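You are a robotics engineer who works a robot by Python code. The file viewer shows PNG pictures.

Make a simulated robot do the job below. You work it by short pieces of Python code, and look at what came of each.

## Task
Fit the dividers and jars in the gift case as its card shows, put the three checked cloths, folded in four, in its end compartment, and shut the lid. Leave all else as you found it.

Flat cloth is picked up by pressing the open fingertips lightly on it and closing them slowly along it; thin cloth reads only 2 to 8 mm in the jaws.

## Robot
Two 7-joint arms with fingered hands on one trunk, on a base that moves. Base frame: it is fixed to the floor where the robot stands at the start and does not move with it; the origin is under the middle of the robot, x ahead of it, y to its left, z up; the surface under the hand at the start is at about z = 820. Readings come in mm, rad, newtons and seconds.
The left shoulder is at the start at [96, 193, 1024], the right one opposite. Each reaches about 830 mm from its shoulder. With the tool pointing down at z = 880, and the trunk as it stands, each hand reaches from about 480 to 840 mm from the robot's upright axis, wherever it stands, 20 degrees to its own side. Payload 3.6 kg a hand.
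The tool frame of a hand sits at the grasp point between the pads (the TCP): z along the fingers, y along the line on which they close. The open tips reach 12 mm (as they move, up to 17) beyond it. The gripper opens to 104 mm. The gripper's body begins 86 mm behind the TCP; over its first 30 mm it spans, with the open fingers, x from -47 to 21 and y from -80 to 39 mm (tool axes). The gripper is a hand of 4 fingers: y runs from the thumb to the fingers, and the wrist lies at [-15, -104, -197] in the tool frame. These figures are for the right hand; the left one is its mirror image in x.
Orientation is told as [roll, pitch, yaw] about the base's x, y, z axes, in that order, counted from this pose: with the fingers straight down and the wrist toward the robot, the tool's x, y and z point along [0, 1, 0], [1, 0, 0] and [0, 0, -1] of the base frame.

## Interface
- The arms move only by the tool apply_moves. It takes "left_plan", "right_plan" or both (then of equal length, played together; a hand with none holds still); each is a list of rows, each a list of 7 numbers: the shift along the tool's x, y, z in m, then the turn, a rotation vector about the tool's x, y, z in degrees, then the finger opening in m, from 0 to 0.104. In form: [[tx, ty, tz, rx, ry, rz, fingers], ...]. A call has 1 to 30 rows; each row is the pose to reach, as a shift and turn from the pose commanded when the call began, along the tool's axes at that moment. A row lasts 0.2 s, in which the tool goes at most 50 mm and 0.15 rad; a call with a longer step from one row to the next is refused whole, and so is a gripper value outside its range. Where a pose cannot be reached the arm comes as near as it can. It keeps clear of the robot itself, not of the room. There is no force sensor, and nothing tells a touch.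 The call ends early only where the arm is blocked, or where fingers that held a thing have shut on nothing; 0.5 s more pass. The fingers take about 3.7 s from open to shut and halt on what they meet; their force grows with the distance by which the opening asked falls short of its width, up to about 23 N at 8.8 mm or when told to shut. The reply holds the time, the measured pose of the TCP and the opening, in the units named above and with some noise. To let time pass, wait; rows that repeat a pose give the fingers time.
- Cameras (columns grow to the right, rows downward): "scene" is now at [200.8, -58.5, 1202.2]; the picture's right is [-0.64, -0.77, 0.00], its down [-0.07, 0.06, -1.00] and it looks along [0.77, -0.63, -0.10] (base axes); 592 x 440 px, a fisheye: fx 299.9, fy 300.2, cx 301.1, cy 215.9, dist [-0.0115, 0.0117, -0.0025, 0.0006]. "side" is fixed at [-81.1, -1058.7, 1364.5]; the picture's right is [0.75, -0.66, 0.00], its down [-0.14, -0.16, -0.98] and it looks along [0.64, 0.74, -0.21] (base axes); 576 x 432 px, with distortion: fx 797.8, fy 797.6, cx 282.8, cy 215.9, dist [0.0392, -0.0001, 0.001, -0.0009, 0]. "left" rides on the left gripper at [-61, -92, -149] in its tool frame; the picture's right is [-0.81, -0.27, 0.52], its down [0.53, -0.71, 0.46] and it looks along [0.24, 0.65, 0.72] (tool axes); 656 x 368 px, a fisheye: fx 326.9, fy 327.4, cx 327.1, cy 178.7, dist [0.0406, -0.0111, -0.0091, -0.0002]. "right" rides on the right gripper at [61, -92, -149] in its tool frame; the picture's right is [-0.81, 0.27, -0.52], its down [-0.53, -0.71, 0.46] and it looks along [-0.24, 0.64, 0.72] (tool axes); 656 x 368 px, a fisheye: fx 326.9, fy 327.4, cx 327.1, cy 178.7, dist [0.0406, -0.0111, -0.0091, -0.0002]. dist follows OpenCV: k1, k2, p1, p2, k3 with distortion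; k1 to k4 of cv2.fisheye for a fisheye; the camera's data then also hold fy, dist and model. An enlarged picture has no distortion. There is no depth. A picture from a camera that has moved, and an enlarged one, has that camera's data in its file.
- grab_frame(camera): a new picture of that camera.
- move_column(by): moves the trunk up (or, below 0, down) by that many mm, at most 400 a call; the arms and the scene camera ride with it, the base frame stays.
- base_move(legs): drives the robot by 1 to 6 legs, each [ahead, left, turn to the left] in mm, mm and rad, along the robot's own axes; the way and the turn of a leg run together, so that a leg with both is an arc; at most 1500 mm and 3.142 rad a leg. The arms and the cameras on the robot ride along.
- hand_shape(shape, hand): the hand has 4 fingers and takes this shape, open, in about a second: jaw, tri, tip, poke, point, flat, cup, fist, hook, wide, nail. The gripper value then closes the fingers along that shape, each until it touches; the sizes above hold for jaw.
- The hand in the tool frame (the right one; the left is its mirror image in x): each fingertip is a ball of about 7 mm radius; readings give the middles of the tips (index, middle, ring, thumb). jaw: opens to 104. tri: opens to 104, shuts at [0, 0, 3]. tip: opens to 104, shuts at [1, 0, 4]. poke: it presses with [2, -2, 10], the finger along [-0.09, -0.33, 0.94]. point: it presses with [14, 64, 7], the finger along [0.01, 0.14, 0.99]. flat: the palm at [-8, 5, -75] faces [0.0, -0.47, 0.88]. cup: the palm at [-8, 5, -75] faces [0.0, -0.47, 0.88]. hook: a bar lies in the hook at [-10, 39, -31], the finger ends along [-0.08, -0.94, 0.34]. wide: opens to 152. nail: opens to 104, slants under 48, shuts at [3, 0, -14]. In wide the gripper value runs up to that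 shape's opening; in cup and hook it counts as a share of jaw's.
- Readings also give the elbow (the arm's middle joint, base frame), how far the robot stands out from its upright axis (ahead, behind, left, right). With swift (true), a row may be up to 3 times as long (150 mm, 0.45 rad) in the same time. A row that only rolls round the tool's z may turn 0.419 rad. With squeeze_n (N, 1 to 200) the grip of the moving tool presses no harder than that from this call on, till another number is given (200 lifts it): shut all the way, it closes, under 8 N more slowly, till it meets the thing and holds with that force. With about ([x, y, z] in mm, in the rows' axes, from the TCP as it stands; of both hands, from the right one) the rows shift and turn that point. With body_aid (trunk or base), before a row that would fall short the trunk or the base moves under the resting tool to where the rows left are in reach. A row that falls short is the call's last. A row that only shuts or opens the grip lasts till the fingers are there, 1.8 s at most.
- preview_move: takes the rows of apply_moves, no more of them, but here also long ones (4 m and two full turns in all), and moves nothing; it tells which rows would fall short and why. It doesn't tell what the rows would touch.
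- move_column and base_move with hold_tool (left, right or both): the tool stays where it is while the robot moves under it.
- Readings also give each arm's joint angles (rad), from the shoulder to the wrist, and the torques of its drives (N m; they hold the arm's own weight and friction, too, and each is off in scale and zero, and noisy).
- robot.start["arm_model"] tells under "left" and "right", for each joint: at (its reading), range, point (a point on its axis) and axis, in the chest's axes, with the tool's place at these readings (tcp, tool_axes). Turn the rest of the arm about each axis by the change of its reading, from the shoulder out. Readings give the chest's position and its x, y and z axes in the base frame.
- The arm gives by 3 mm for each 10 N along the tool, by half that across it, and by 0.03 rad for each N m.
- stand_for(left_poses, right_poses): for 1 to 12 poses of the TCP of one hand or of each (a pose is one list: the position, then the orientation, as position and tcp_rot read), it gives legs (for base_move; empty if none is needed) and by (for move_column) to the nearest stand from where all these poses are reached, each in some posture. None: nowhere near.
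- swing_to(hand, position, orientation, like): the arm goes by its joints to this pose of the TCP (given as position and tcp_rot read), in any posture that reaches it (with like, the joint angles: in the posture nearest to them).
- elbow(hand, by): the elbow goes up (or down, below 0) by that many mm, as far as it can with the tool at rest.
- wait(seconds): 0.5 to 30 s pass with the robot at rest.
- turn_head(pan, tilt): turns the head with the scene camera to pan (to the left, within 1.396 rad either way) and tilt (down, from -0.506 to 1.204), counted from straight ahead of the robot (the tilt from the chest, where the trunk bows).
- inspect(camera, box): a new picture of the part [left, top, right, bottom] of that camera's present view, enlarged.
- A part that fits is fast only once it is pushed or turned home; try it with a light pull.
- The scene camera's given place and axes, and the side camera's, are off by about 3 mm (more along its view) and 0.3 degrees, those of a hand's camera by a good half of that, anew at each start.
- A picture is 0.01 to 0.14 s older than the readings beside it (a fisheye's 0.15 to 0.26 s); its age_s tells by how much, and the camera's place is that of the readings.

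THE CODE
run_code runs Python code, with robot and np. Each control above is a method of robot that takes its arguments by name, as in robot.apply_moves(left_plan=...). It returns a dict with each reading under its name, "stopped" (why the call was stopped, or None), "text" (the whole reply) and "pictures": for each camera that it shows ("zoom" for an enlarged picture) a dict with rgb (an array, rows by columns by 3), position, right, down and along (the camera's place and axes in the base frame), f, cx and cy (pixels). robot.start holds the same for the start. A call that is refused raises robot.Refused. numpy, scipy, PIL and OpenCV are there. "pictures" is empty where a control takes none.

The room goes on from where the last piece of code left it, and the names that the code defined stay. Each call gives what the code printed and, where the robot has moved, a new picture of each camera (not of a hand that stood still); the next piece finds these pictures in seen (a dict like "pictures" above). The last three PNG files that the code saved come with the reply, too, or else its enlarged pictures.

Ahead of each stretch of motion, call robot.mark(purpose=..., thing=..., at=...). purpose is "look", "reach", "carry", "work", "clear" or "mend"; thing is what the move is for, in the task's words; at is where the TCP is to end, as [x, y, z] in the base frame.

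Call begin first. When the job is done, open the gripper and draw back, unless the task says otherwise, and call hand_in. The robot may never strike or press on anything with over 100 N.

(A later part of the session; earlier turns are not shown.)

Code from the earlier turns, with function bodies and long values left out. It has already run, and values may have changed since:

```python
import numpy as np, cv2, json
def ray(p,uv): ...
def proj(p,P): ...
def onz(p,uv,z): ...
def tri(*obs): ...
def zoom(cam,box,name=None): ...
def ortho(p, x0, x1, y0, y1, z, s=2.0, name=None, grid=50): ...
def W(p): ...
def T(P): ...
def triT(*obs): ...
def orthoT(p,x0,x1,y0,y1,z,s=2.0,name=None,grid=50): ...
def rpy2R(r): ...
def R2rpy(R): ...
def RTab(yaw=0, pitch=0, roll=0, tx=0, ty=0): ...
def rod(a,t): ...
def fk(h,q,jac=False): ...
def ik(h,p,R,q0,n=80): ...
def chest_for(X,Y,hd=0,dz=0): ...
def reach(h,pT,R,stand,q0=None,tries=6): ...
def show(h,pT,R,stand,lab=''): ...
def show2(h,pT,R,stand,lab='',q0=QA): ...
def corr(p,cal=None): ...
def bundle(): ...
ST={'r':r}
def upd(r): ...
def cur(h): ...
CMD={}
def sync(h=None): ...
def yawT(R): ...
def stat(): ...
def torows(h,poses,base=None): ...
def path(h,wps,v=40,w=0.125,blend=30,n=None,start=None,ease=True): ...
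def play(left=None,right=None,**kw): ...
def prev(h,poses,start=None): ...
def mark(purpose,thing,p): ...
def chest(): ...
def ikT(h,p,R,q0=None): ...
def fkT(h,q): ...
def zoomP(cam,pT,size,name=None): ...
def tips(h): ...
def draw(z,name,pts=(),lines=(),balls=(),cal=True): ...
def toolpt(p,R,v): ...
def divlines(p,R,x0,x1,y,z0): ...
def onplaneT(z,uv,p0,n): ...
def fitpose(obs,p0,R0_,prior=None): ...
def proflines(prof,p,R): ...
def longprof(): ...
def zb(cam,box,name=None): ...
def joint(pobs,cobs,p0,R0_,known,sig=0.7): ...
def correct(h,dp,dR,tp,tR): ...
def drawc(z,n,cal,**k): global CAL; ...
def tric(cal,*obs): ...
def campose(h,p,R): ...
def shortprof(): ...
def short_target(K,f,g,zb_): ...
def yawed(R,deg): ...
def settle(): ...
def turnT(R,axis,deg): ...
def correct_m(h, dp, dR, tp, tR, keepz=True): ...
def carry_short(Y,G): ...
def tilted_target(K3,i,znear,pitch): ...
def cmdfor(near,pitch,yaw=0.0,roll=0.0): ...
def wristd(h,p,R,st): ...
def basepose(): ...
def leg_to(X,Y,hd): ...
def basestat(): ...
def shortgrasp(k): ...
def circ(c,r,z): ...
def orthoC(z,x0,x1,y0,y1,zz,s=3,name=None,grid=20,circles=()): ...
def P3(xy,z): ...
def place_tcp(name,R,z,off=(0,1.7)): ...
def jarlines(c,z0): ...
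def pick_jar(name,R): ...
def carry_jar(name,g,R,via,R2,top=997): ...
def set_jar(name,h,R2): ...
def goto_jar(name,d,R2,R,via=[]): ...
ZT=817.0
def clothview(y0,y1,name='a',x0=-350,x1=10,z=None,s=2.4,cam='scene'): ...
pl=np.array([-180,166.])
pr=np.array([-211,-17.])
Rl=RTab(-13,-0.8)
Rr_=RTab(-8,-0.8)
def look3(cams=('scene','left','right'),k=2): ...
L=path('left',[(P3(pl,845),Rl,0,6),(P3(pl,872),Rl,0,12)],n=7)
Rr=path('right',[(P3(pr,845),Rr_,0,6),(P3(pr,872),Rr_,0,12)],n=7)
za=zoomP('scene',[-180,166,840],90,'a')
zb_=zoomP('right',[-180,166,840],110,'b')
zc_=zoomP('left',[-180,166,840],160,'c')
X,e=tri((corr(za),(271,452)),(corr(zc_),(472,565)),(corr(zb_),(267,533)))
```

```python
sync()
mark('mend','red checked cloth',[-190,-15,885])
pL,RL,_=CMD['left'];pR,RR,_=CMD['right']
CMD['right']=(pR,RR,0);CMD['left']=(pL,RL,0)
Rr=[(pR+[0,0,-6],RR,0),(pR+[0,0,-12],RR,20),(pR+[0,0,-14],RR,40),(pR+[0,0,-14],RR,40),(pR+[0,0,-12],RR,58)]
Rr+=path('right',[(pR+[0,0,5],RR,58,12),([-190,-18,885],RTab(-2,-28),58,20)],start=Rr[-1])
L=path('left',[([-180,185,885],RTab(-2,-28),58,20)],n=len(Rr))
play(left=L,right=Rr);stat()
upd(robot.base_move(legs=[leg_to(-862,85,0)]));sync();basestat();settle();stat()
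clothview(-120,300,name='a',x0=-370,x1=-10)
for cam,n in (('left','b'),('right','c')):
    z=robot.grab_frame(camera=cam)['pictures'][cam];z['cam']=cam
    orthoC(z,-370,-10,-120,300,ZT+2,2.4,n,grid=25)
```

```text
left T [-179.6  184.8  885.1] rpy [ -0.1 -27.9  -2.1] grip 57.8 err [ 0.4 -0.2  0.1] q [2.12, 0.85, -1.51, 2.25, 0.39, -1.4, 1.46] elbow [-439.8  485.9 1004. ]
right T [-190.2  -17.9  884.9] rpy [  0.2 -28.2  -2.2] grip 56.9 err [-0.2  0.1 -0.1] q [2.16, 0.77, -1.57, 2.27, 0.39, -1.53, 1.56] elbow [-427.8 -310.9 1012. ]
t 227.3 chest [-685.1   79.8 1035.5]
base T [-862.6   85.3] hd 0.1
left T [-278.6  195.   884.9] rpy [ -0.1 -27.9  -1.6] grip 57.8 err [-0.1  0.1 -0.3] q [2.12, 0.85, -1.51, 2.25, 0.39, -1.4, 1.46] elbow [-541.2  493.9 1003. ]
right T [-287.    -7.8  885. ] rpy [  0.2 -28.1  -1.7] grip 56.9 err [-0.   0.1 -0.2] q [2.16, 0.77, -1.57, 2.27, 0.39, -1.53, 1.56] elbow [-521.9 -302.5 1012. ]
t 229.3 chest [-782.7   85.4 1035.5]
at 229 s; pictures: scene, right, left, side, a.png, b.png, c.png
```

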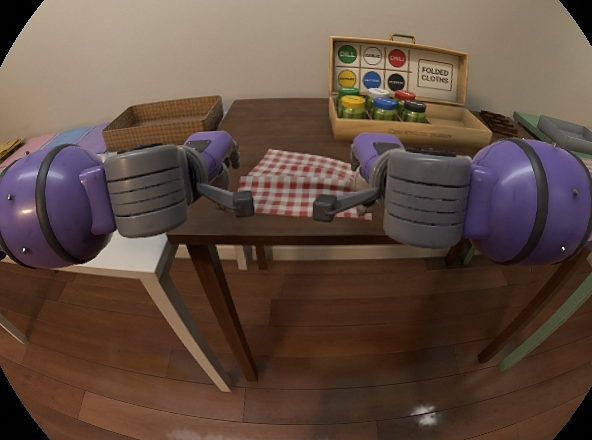

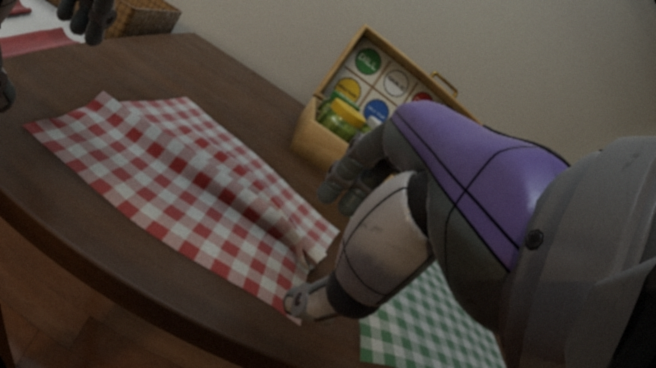

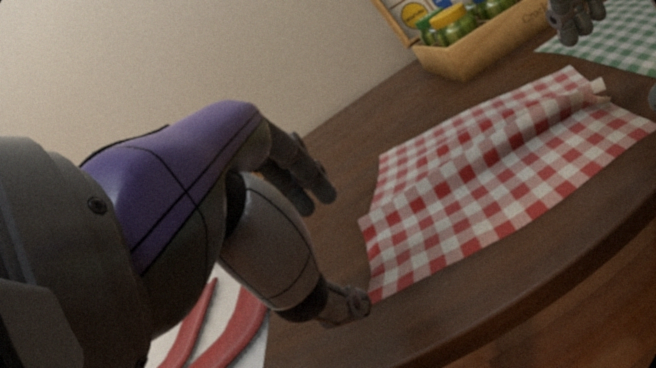

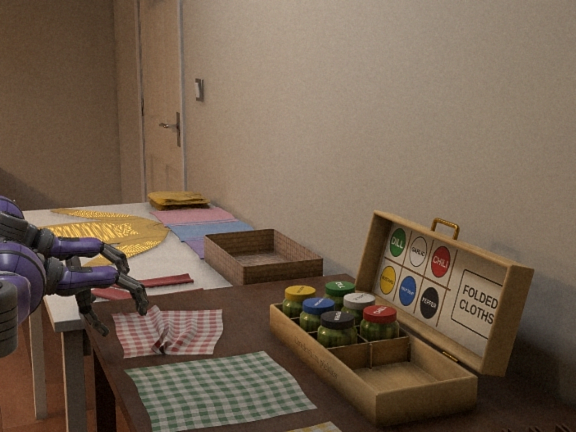

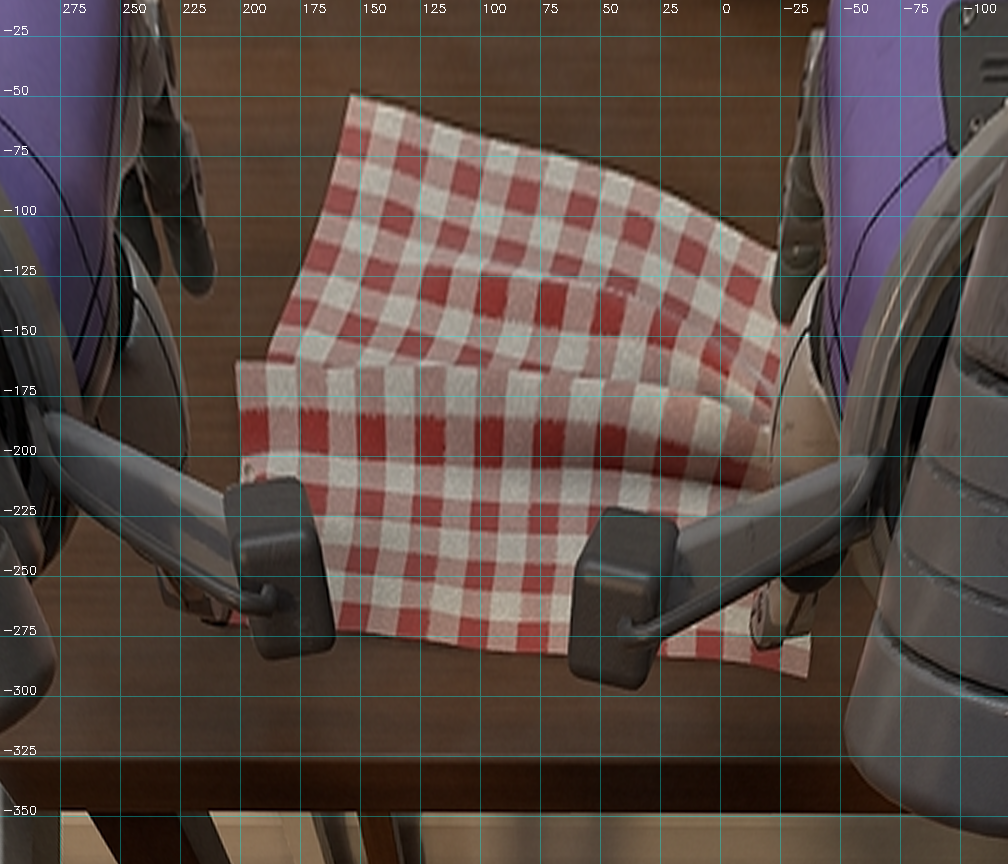

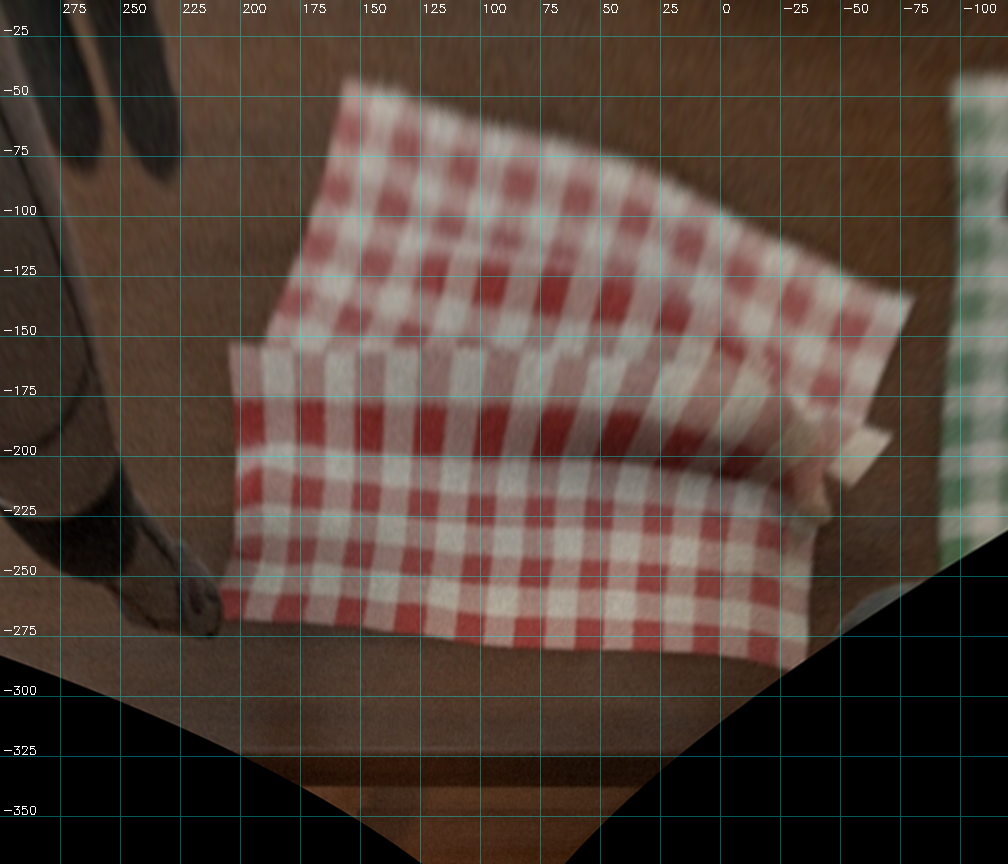

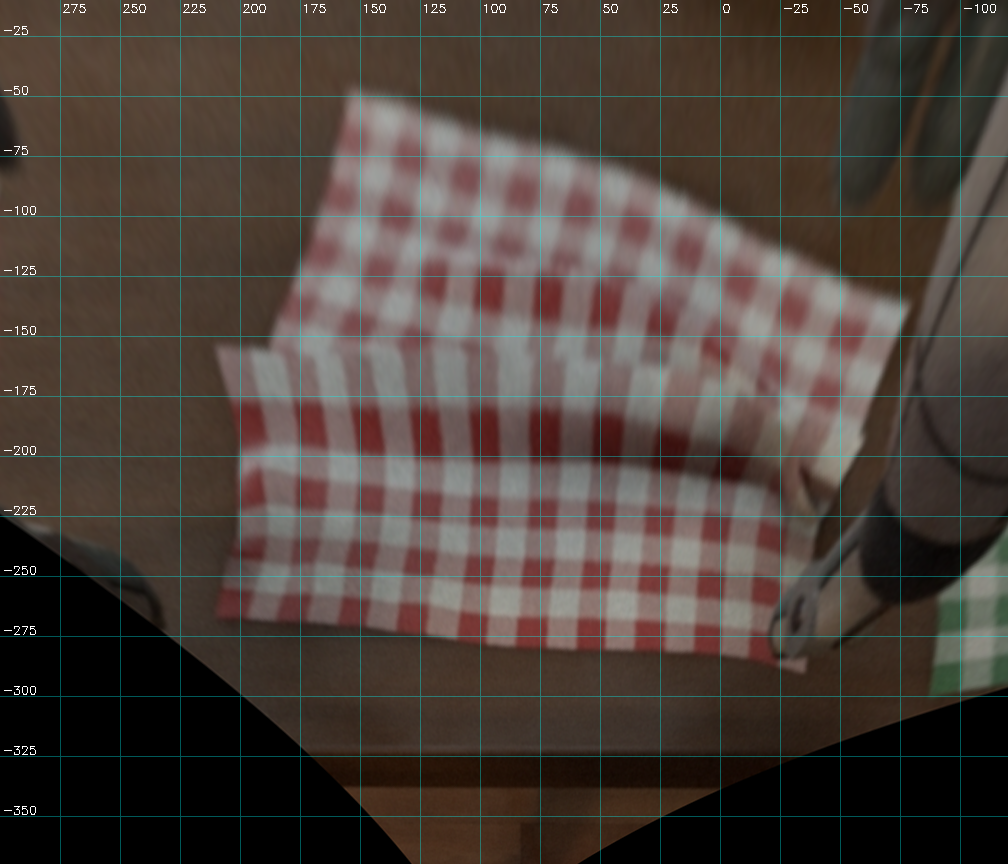

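```python
AL=35.;XE=-322.5
def edgepose(Xf,Xt,Y,zf=824.2,al=AL,yaw=0):
    a=np.radians(al);D=(Xf-Xt)/np.cos(a);R=RTab(yaw,-al)
    mid=np.array([(Xf+Xt)/2,Y,zf-D/2*np.sin(a)])
    p=mid-3.3*np.array([np.sin(a),0,-np.cos(a)])+0.6*np.array([np.cos(a),0,np.sin(a)])
    return (p,R,float(np.clip(D-14.8,0,104)))
E0={'left':edgepose(-243,-336,186),'right':edgepose(-259,-336,-14)}
print(E0)
pl_={}
for h in E0:
    p,R,g=E0[h]
    pl_[h]=path(h,[([p[0]-3,p[1],876],R,g,6),(p+[-2,0,22],R,g,18),(p+[0,0,8],R,g,8)],n=11)
print(robot.preview_move(left_plan=torows('left',pl_['left']),right_plan=torows('right',pl_['right']))['text'][:300])
for h in E0:
    show2(h,*edgepose(-319,-332,E0[h][0][1])[:2],(-862,85,0))
mark('reach','red checked cloth',E0['left'][0])
play(**pl_);settle();stat()
for h in('left','right'): print(h,np.round(tips(h),1).tolist())
zoomP('right',E0['left'][0]+[0,0,15],170,'a');zoomP('left',E0['right'][0]+[0,0,15],170,'b');zoomP('side',[-290,0,815],150,'c')
```

```text
{'left': (array([-290.9,  186. ,  794.7]), array([[ 0.3,  0.8,  0.5],
       [ 0.9, -0.3, -0.2],
       [ 0. ,  0.6, -0.8]]), 98.73203675481541), 'right': (array([-298.9,  -14. ,  800.3]), array([[ 0.3,  0.8,  0.5],
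       [ 0.9, -0.3, -0.2],
       [ 0. ,  0.6, -0.8]]), 79.19964333463211)}
every row is in reach
left fingertips at the last pose, as now bent (base frame): [[684.0, 324.0, 820.0], [689.0, 340.0, 820.0], [692.0, 355.0, 823.0], [629.0, 349.0, 779.0]]
right fingertips at the last pose, as now bent (base frame): [[614.0, 149.0, 825.0], [608.0, 133.0, 825.0], [601.0, 118.0, 82
         left [-326.9  186.   822.7] err 0.1 q [2.02, 0.82, -1.79, 2.41, -0.03, -1.58, 1.72] elbow [-537.5  486.   973.9]
         right [-326.9  -14.   822.7] err 0.1 q [2.03, 0.81, -1.79, 2.4, -0.03, -1.59, 1.72] elbow [-535.8 -314.1  973.9]
left T [-290.8  185.7  802.3] rpy [ -0.  -34.8  -0.1] grip 94.1 err [ 0.1 -0.3 -0.4] q [1.88, 0.8, -1.66, 2.25, -0.07, -1.45, 1.64] elbow [-543.5  482.5  945. ]
right T [-298.6  -13.6  808.4] rpy [  0.3 -35.1  -0.1] grip 81.7 err [0.3 0.4 0.1] q [1.96, 0.8, -1.73, 2.29, -0.06, -1.48, 1.69] elbow [-537.9 -311.3  959. ]
t 232.2 chest [-782.8   85.5 1035.4]
left [[-243.2, 179.2, 832.7], [-242.8, 197.0, 830.9], [-243.9, 214.0, 835.4], [-335.8, 185.7, 768.3]]
right [[-258.0, -8.0, 832.4], [-257.8, -24.7, 832.2], [-260.2, -40.4, 835.3], [-335.6, -14.2, 777.9]]
at 232 s; pictures: scene, right, left, side, a.png, b.png, c.png
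```

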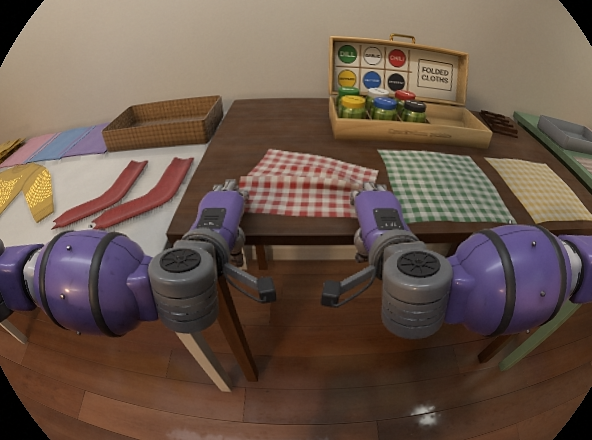

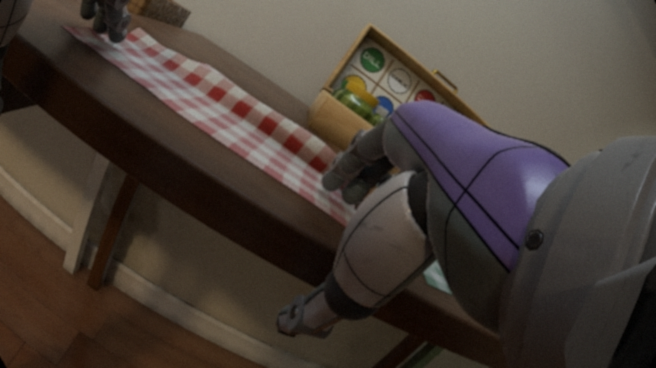

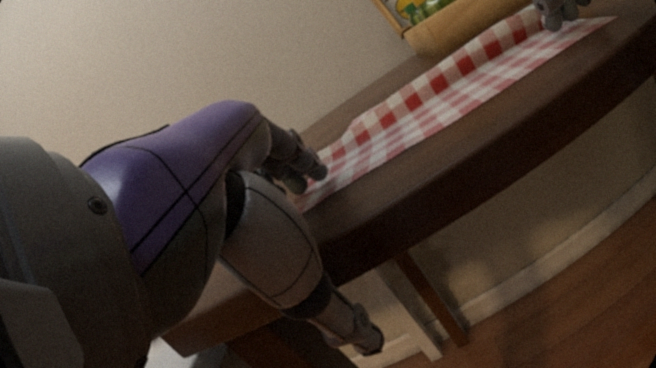

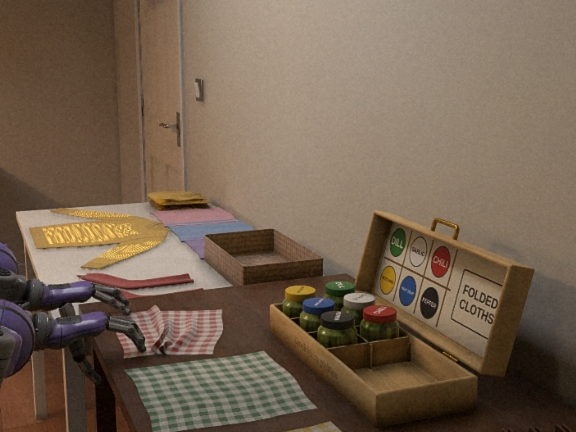

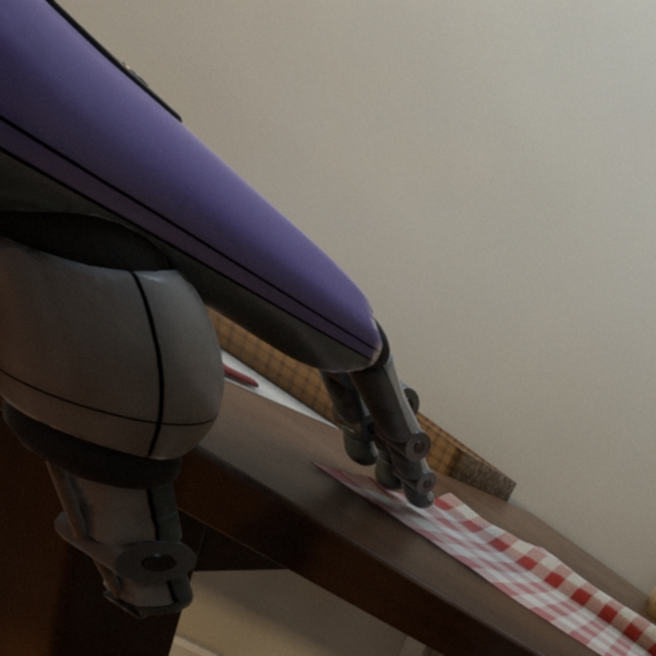

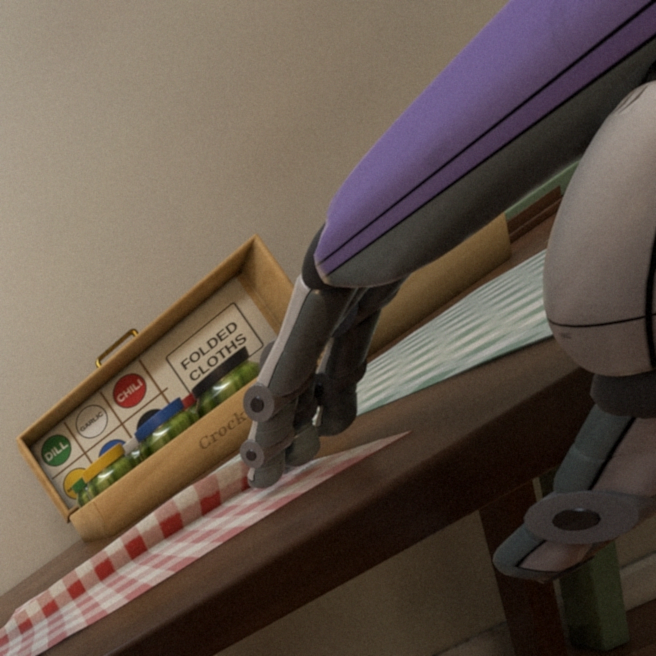

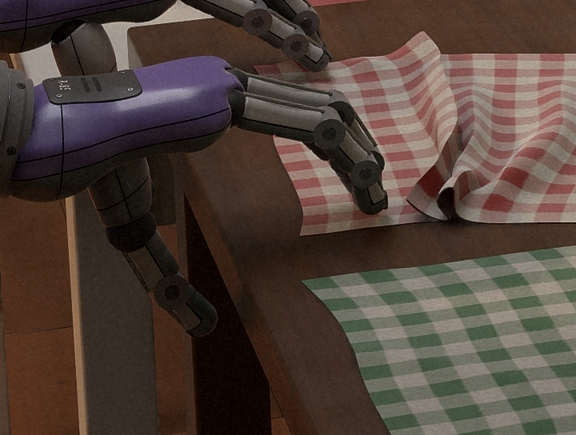

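```python
for cam,n,y in(('left','a',130),('right','b',40)):
    z=zoomP(cam,[-322,y,812],150)
    draw(z,n,lines=[[[-322.5,yy,817.5] for yy in np.linspace(y-25,y+25,5)],[[-322.5,yy,792.5] for yy in np.linspace(y-25,y+25,5)]])
```

```text
at 232 s; pictures: a.png, b.png
```

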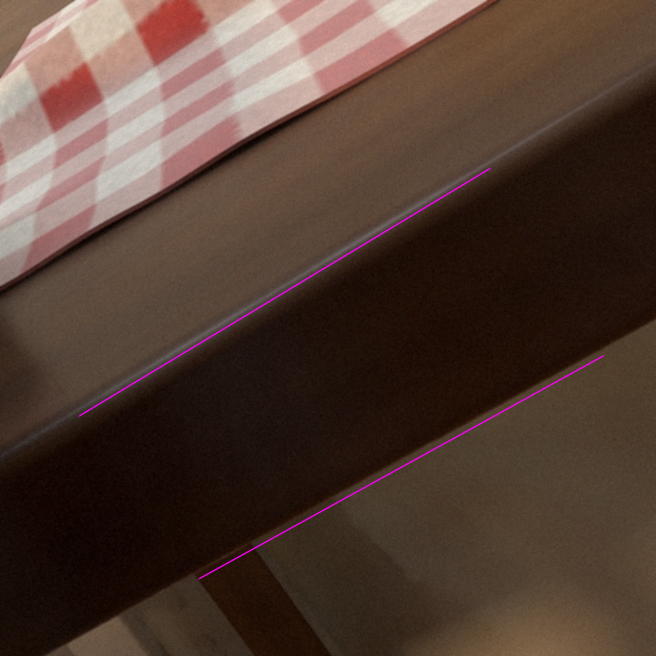

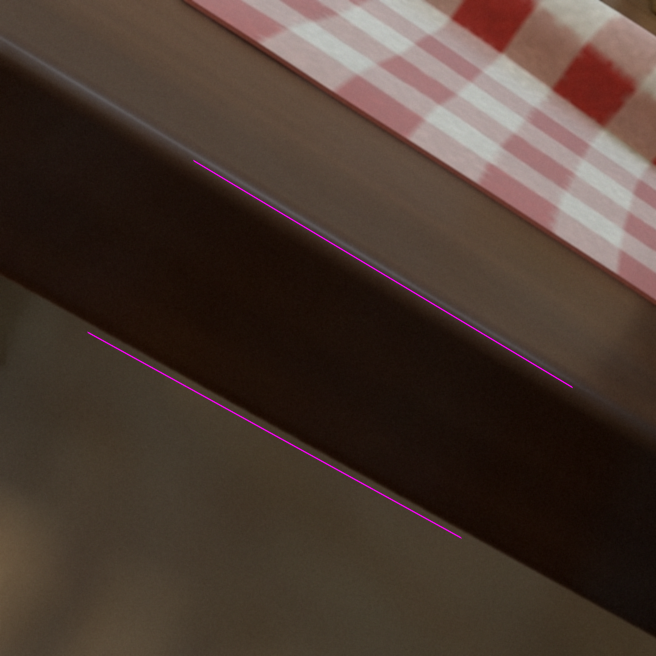

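```python
ZF=823.6
Ys={'left':186,'right':-14};X0={'left':-243,'right':-259}
pl_={}
for h in Ys:
    a=[edgepose(X0[h],-336,Ys[h],ZF+3),edgepose(X0[h],-336,Ys[h],ZF),edgepose(X0[h],-336,Ys[h],ZF)]
    a+=[edgepose(X0[h]+(-303-X0[h])*s,-336+2.5*s,Ys[h],ZF) for s in np.linspace(0,1,17)[1:]]
    pl_[h]=a
mark('work','red checked cloth',edgepose(-319,-333.5,186)[0])
play(**pl_);stat()
for h in('left','right'): print(h,np.round(tips(h),1).tolist())
zoomP('right',[-320,186,822],130,'a');zoomP('left',[-320,-14,822],130,'b');zoomP('side',[-290,0,815],150,'c')
```

```text
left T [-319.4  186.1  818.5] rpy [ -0.  -35.3  -0.1] grip 25.2 err [0.3 0.1 2.5] q [1.89, 0.83, -1.66, 2.37, -0.07, -1.54, 1.63] elbow [-546.4  487.8  948. ]
right T [-319.8  -13.5  818.5] rpy [  0.4 -35.6  -0.2] grip 24.6 err [-0.2  0.5  2.5] q [1.97, 0.82, -1.74, 2.37, -0.06, -1.56, 1.69] elbow [-540.  -314.1  962. ]
t 236.5 chest [-783.3   85.4 1035.2]
left [[-299.6, 180.4, 826.5], [-297.5, 197.6, 827.6], [-304.4, 213.4, 829.2], [-333.6, 185.9, 804.1]]
right [[-301.3, -6.9, 826.9], [-299.8, -24.9, 828.3], [-306.7, -40.2, 827.7], [-332.1, -13.5, 807.7]]
at 237 s; pictures: scene, right, left, side, a.png, b.png, c.png
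```

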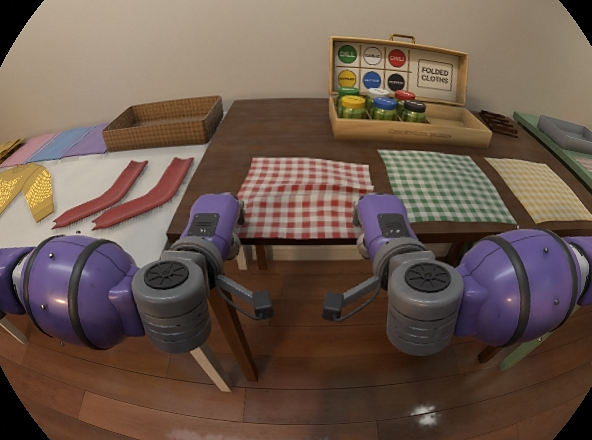

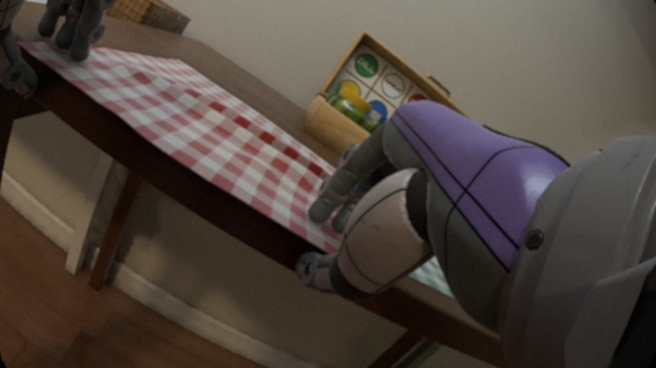

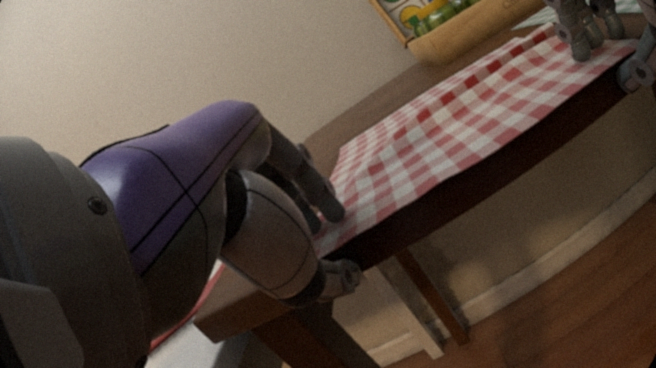

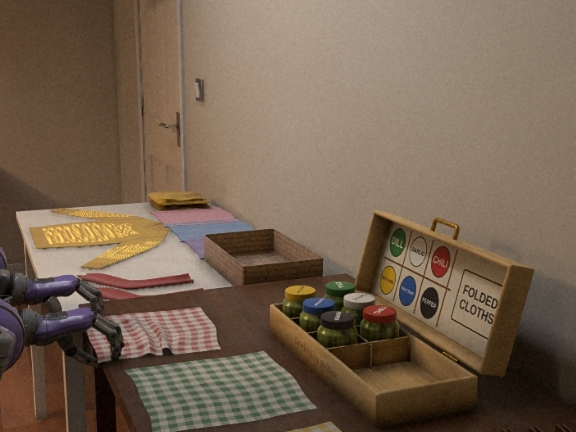

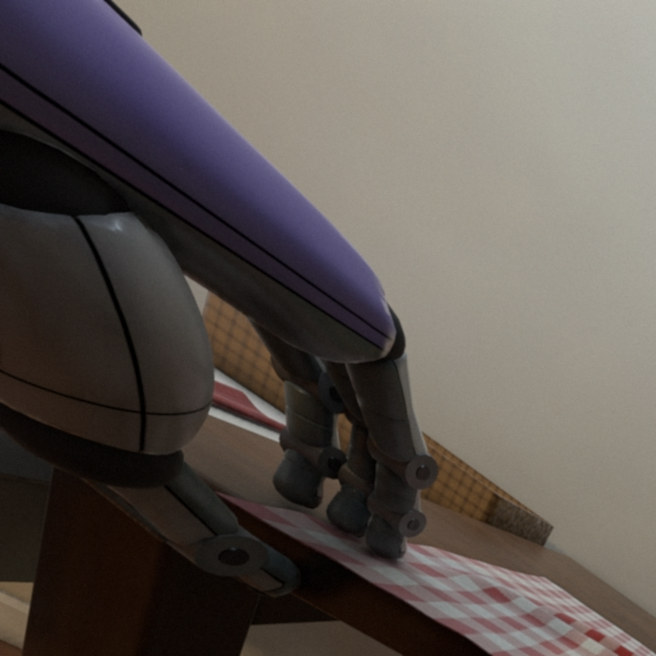

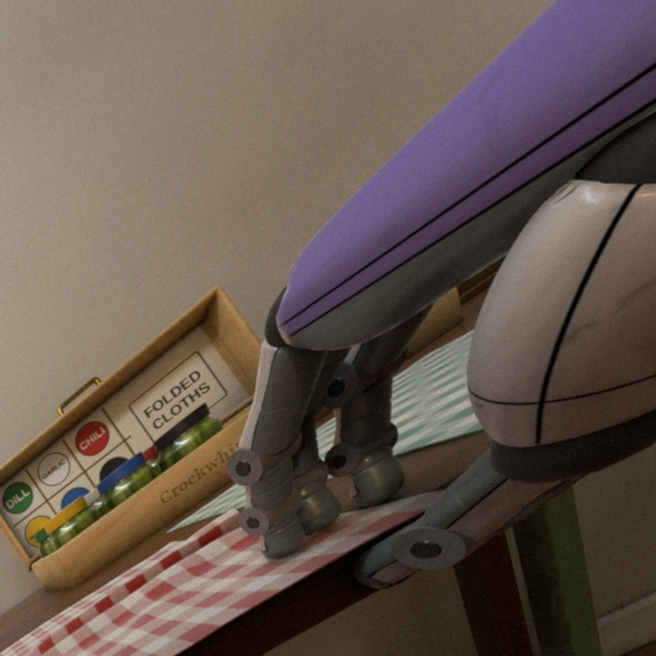

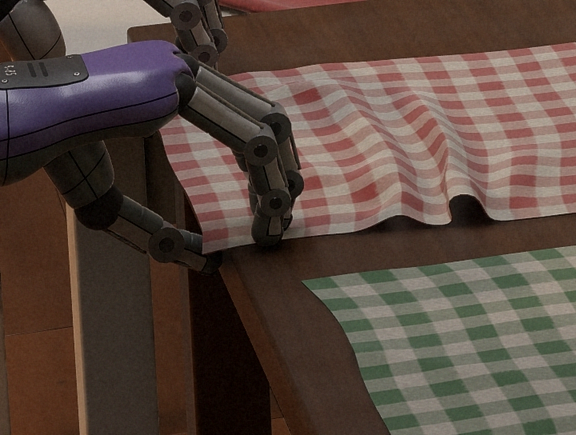

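```python
pl_={}
for h in Ys:
    pl_[h]=[edgepose(xf,-333.5,Ys[h],zf,al) for xf,al,zf in[(-305.5,38,ZF),(-308.5,41,ZF),(-311.5,42,ZF),(-314.5,42,ZF),(-317.5,42,ZF+.5),(-320.5,42,ZF+1.2)]]
    p,R,g=edgepose(-321.5,-334,Ys[h],ZF+2.2,42);pl_[h]+=[(p,R,0),(p,R,0)]
print([round(a[2],1) for a in pl_['left']])
play(**pl_);stat()
for h in('left','right'): print(h,np.round(tips(h),1).tolist())
zoomP('right',[-325,186,822],90,'a');zoomP('left',[-325,-14,822],90,'b');zoomP('side',[-320,-10,820],80,'c')
```

```text
[20.7, 18.3, 14.8, 10.8, 6.7, 2.7, 0, 0]
left T [-329.5  186.   823.2] rpy [ -0.3 -42.    0.1] grip 9.2 err [0.  0.  0.2] q [1.86, 0.83, -1.72, 2.41, -0.27, -1.6, 1.67] elbow [-550.9  488.4  938. ]
right T [-330.1  -14.2  823.2] rpy [  0.1 -41.9   0.2] grip 10.3 err [-0.5 -0.2  0.2] q [1.92, 0.82, -1.78, 2.41, -0.26, -1.62, 1.71] elbow [-543.8 -315.5  949. ]
t 239.6 chest [-783.    85.4 1034.8]
left [[-321.4, 180.6, 827.6], [-320.4, 197.2, 828.5], [-321.4, 213.4, 830.2], [-332.6, 185.2, 820.2]]
right [[-320.4, -8.0, 827.6], [-320.6, -25.0, 829.5], [-319.7, -41.2, 833.2], [-331.5, -13.1, 820.9]]
at 240 s; pictures: scene, right, left, side, a.png, b.png, c.png
```

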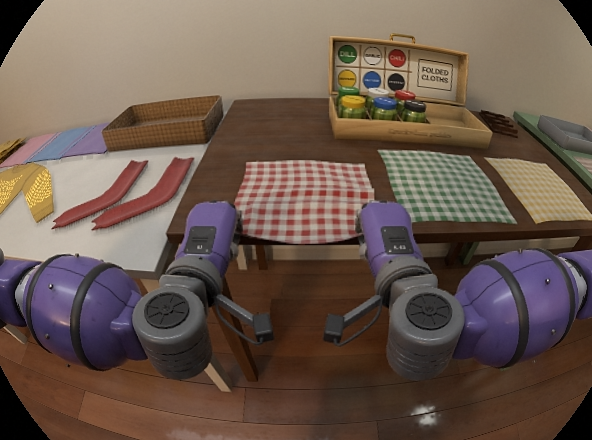

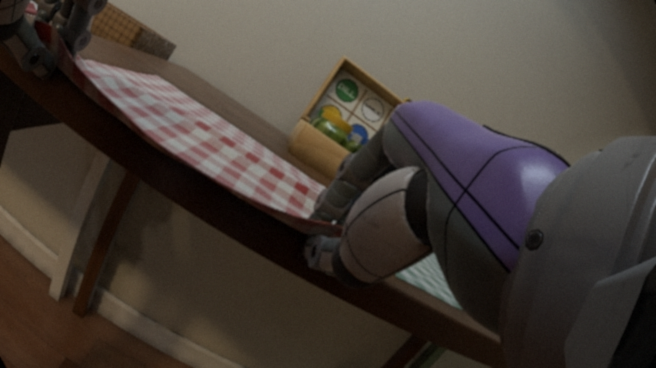

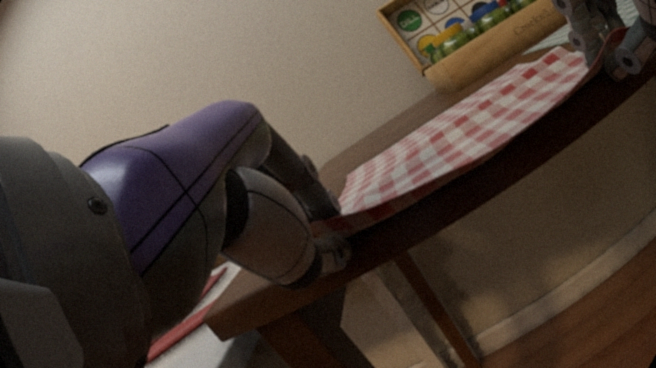

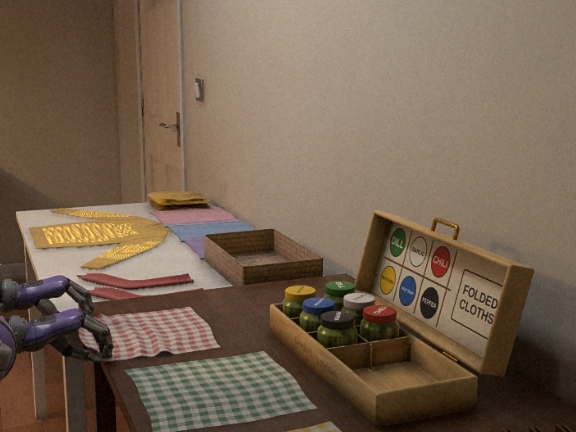

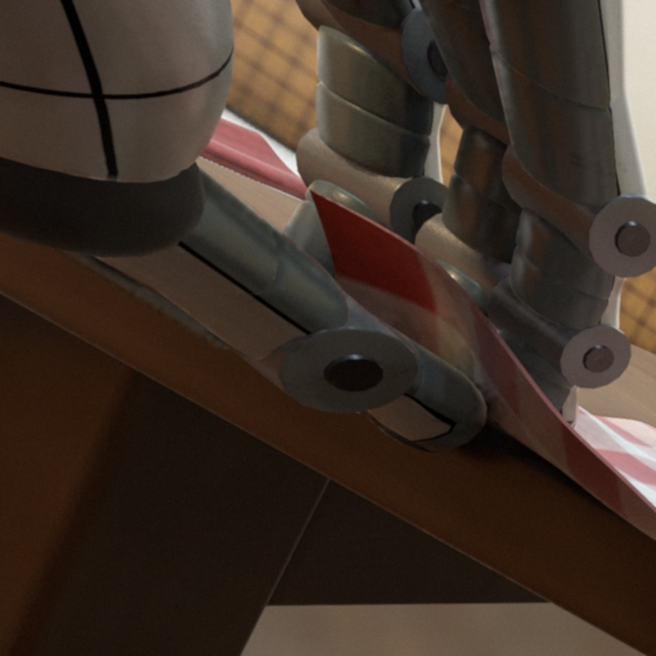

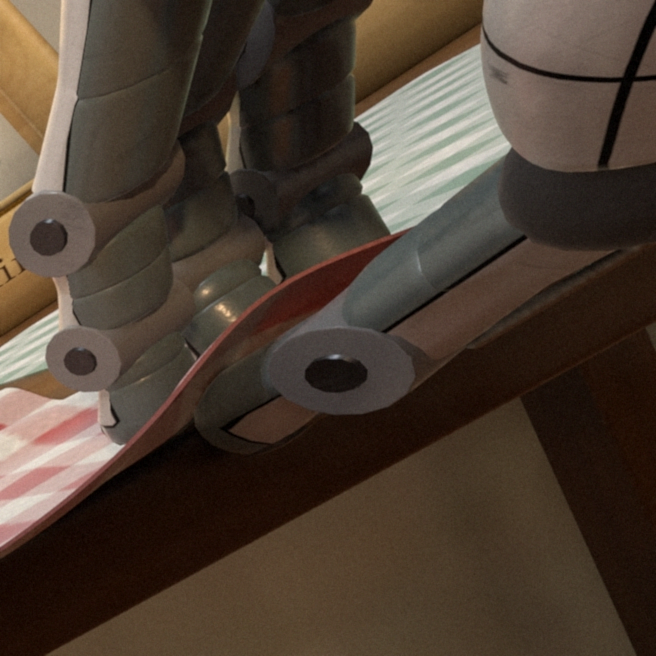

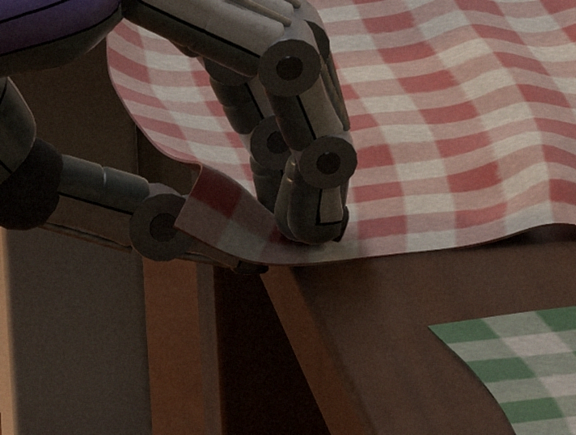

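```python
zz=clothview(-120,300,name='a',x0=-370,x1=-10,z=818.5)
z=zoomP('side',[-200,80,820],200);orthoC(z,-370,-10,-120,300,818.5,2.4,'b',grid=25)
```

```text
at 245 s; pictures: a.png, b.png
```

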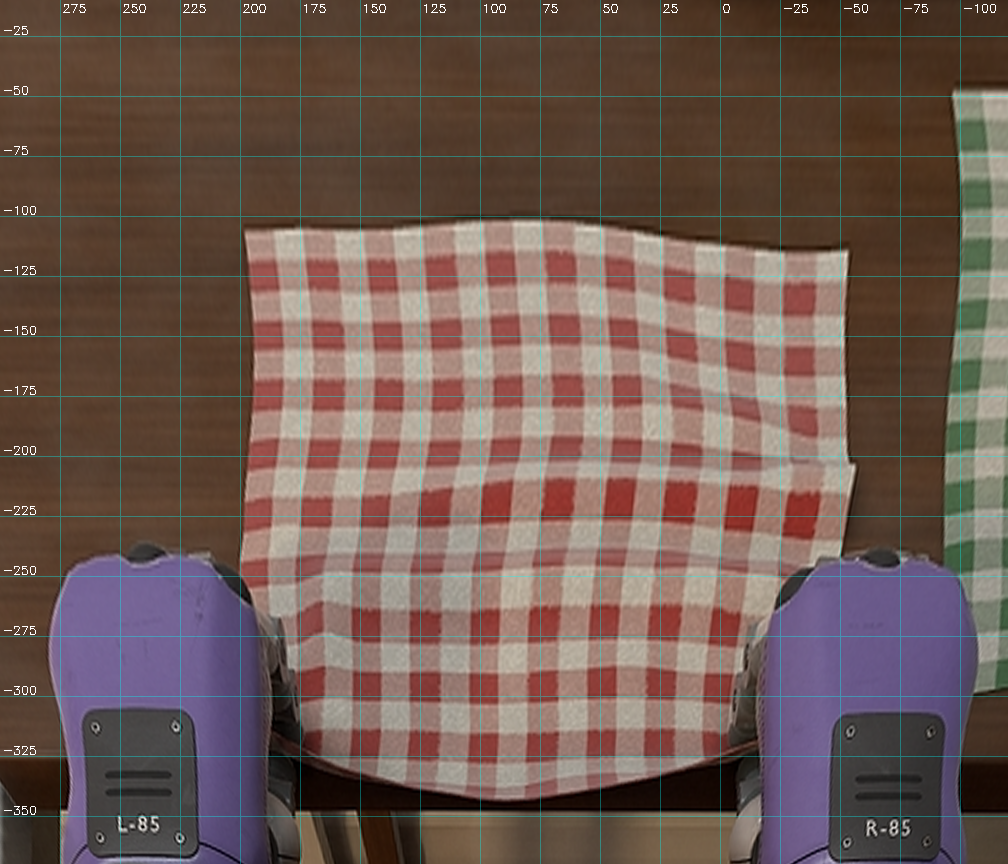

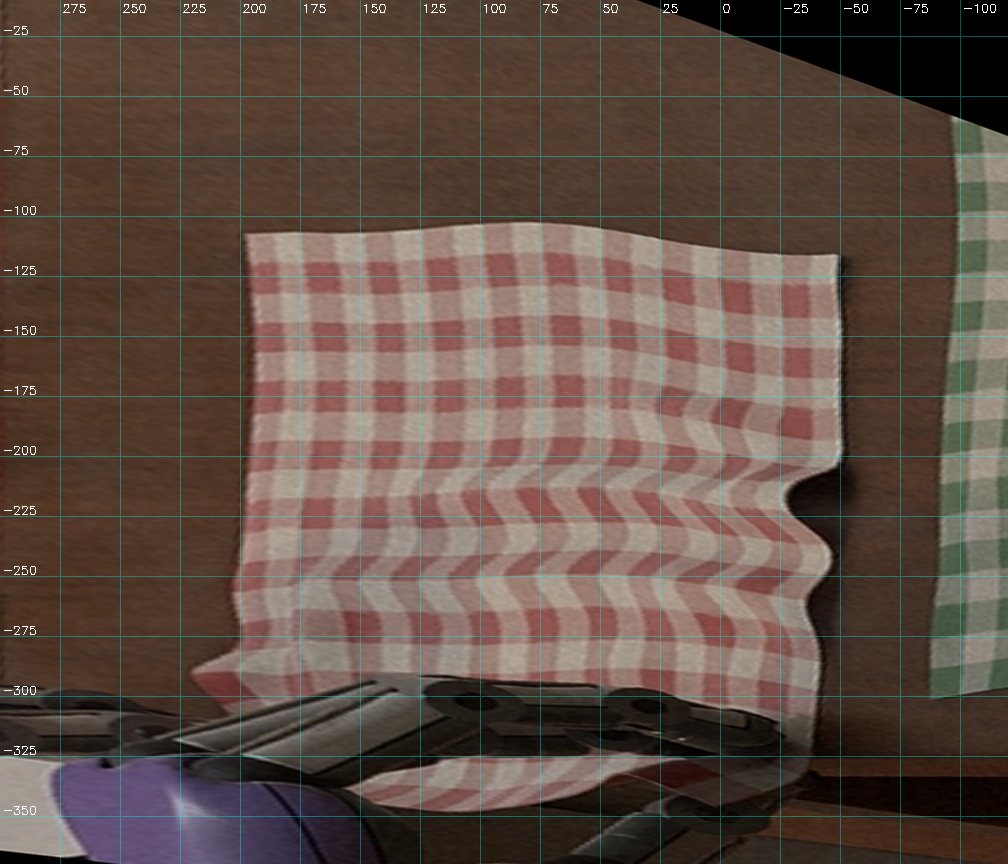

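```python
F={'left':np.array([-126,174.]),'right':np.array([-135,-26.])}
pl_={}
for h in F:
    p=CMD[h][0];y0=p[1];y1=F[h][1];dx=F[h][0]+130
    pl_[h]=path(h,[([-331,y0,842],RTab(0,-40),0,12),([-322,y0+(y1-y0)*.2,888],RTab(-1,-32),0,22),([-278,y0+(y1-y0)*.5,912],RTab(-2,-22),0,28),
                   ([-222+dx*.5,y0+(y1-y0)*.8,908],RTab(-2.5,-12),0,28),([-170+dx,y1,880],RTab(-2.5,-3),0,24)],n=13)
mark('work','red checked cloth',P3(F['left'],836))
play(**pl_);stat()
zz=clothview(-120,300,name='a',x0=-370,x1=-10,z=818.5)
z=zoomP('side',[-200,80,850],200,'b')
z=robot.grab_frame(camera='left')['pictures']['left'];z['cam']='left';orthoC(z,-370,-10,-120,300,818.5,2.4,'c',grid=25)
```

```text
left T [-165.2  173.8  878.8] rpy [-0.2 -3.  -2.6] grip 0.0 err [ 0.8 -0.2 -1.2] q [2.19, 0.49, -1.39, 1.4, 1.0, -1.28, 0.89] elbow [-478.4  399.3 1024. ]
right T [-175.6  -25.6  879.8] rpy [ 0.  -2.9 -2.4] grip 0.0 err [-0.6  0.4 -0.2] q [2.23, 0.55, -1.45, 1.48, 1.0, -1.31, 1.0] elbow [-485.4 -246.3 1033. ]
t 247.8 chest [-782.8   85.5 1035.6]
at 248 s; pictures: scene, right, left, side, a.png, b.png, c.png
```

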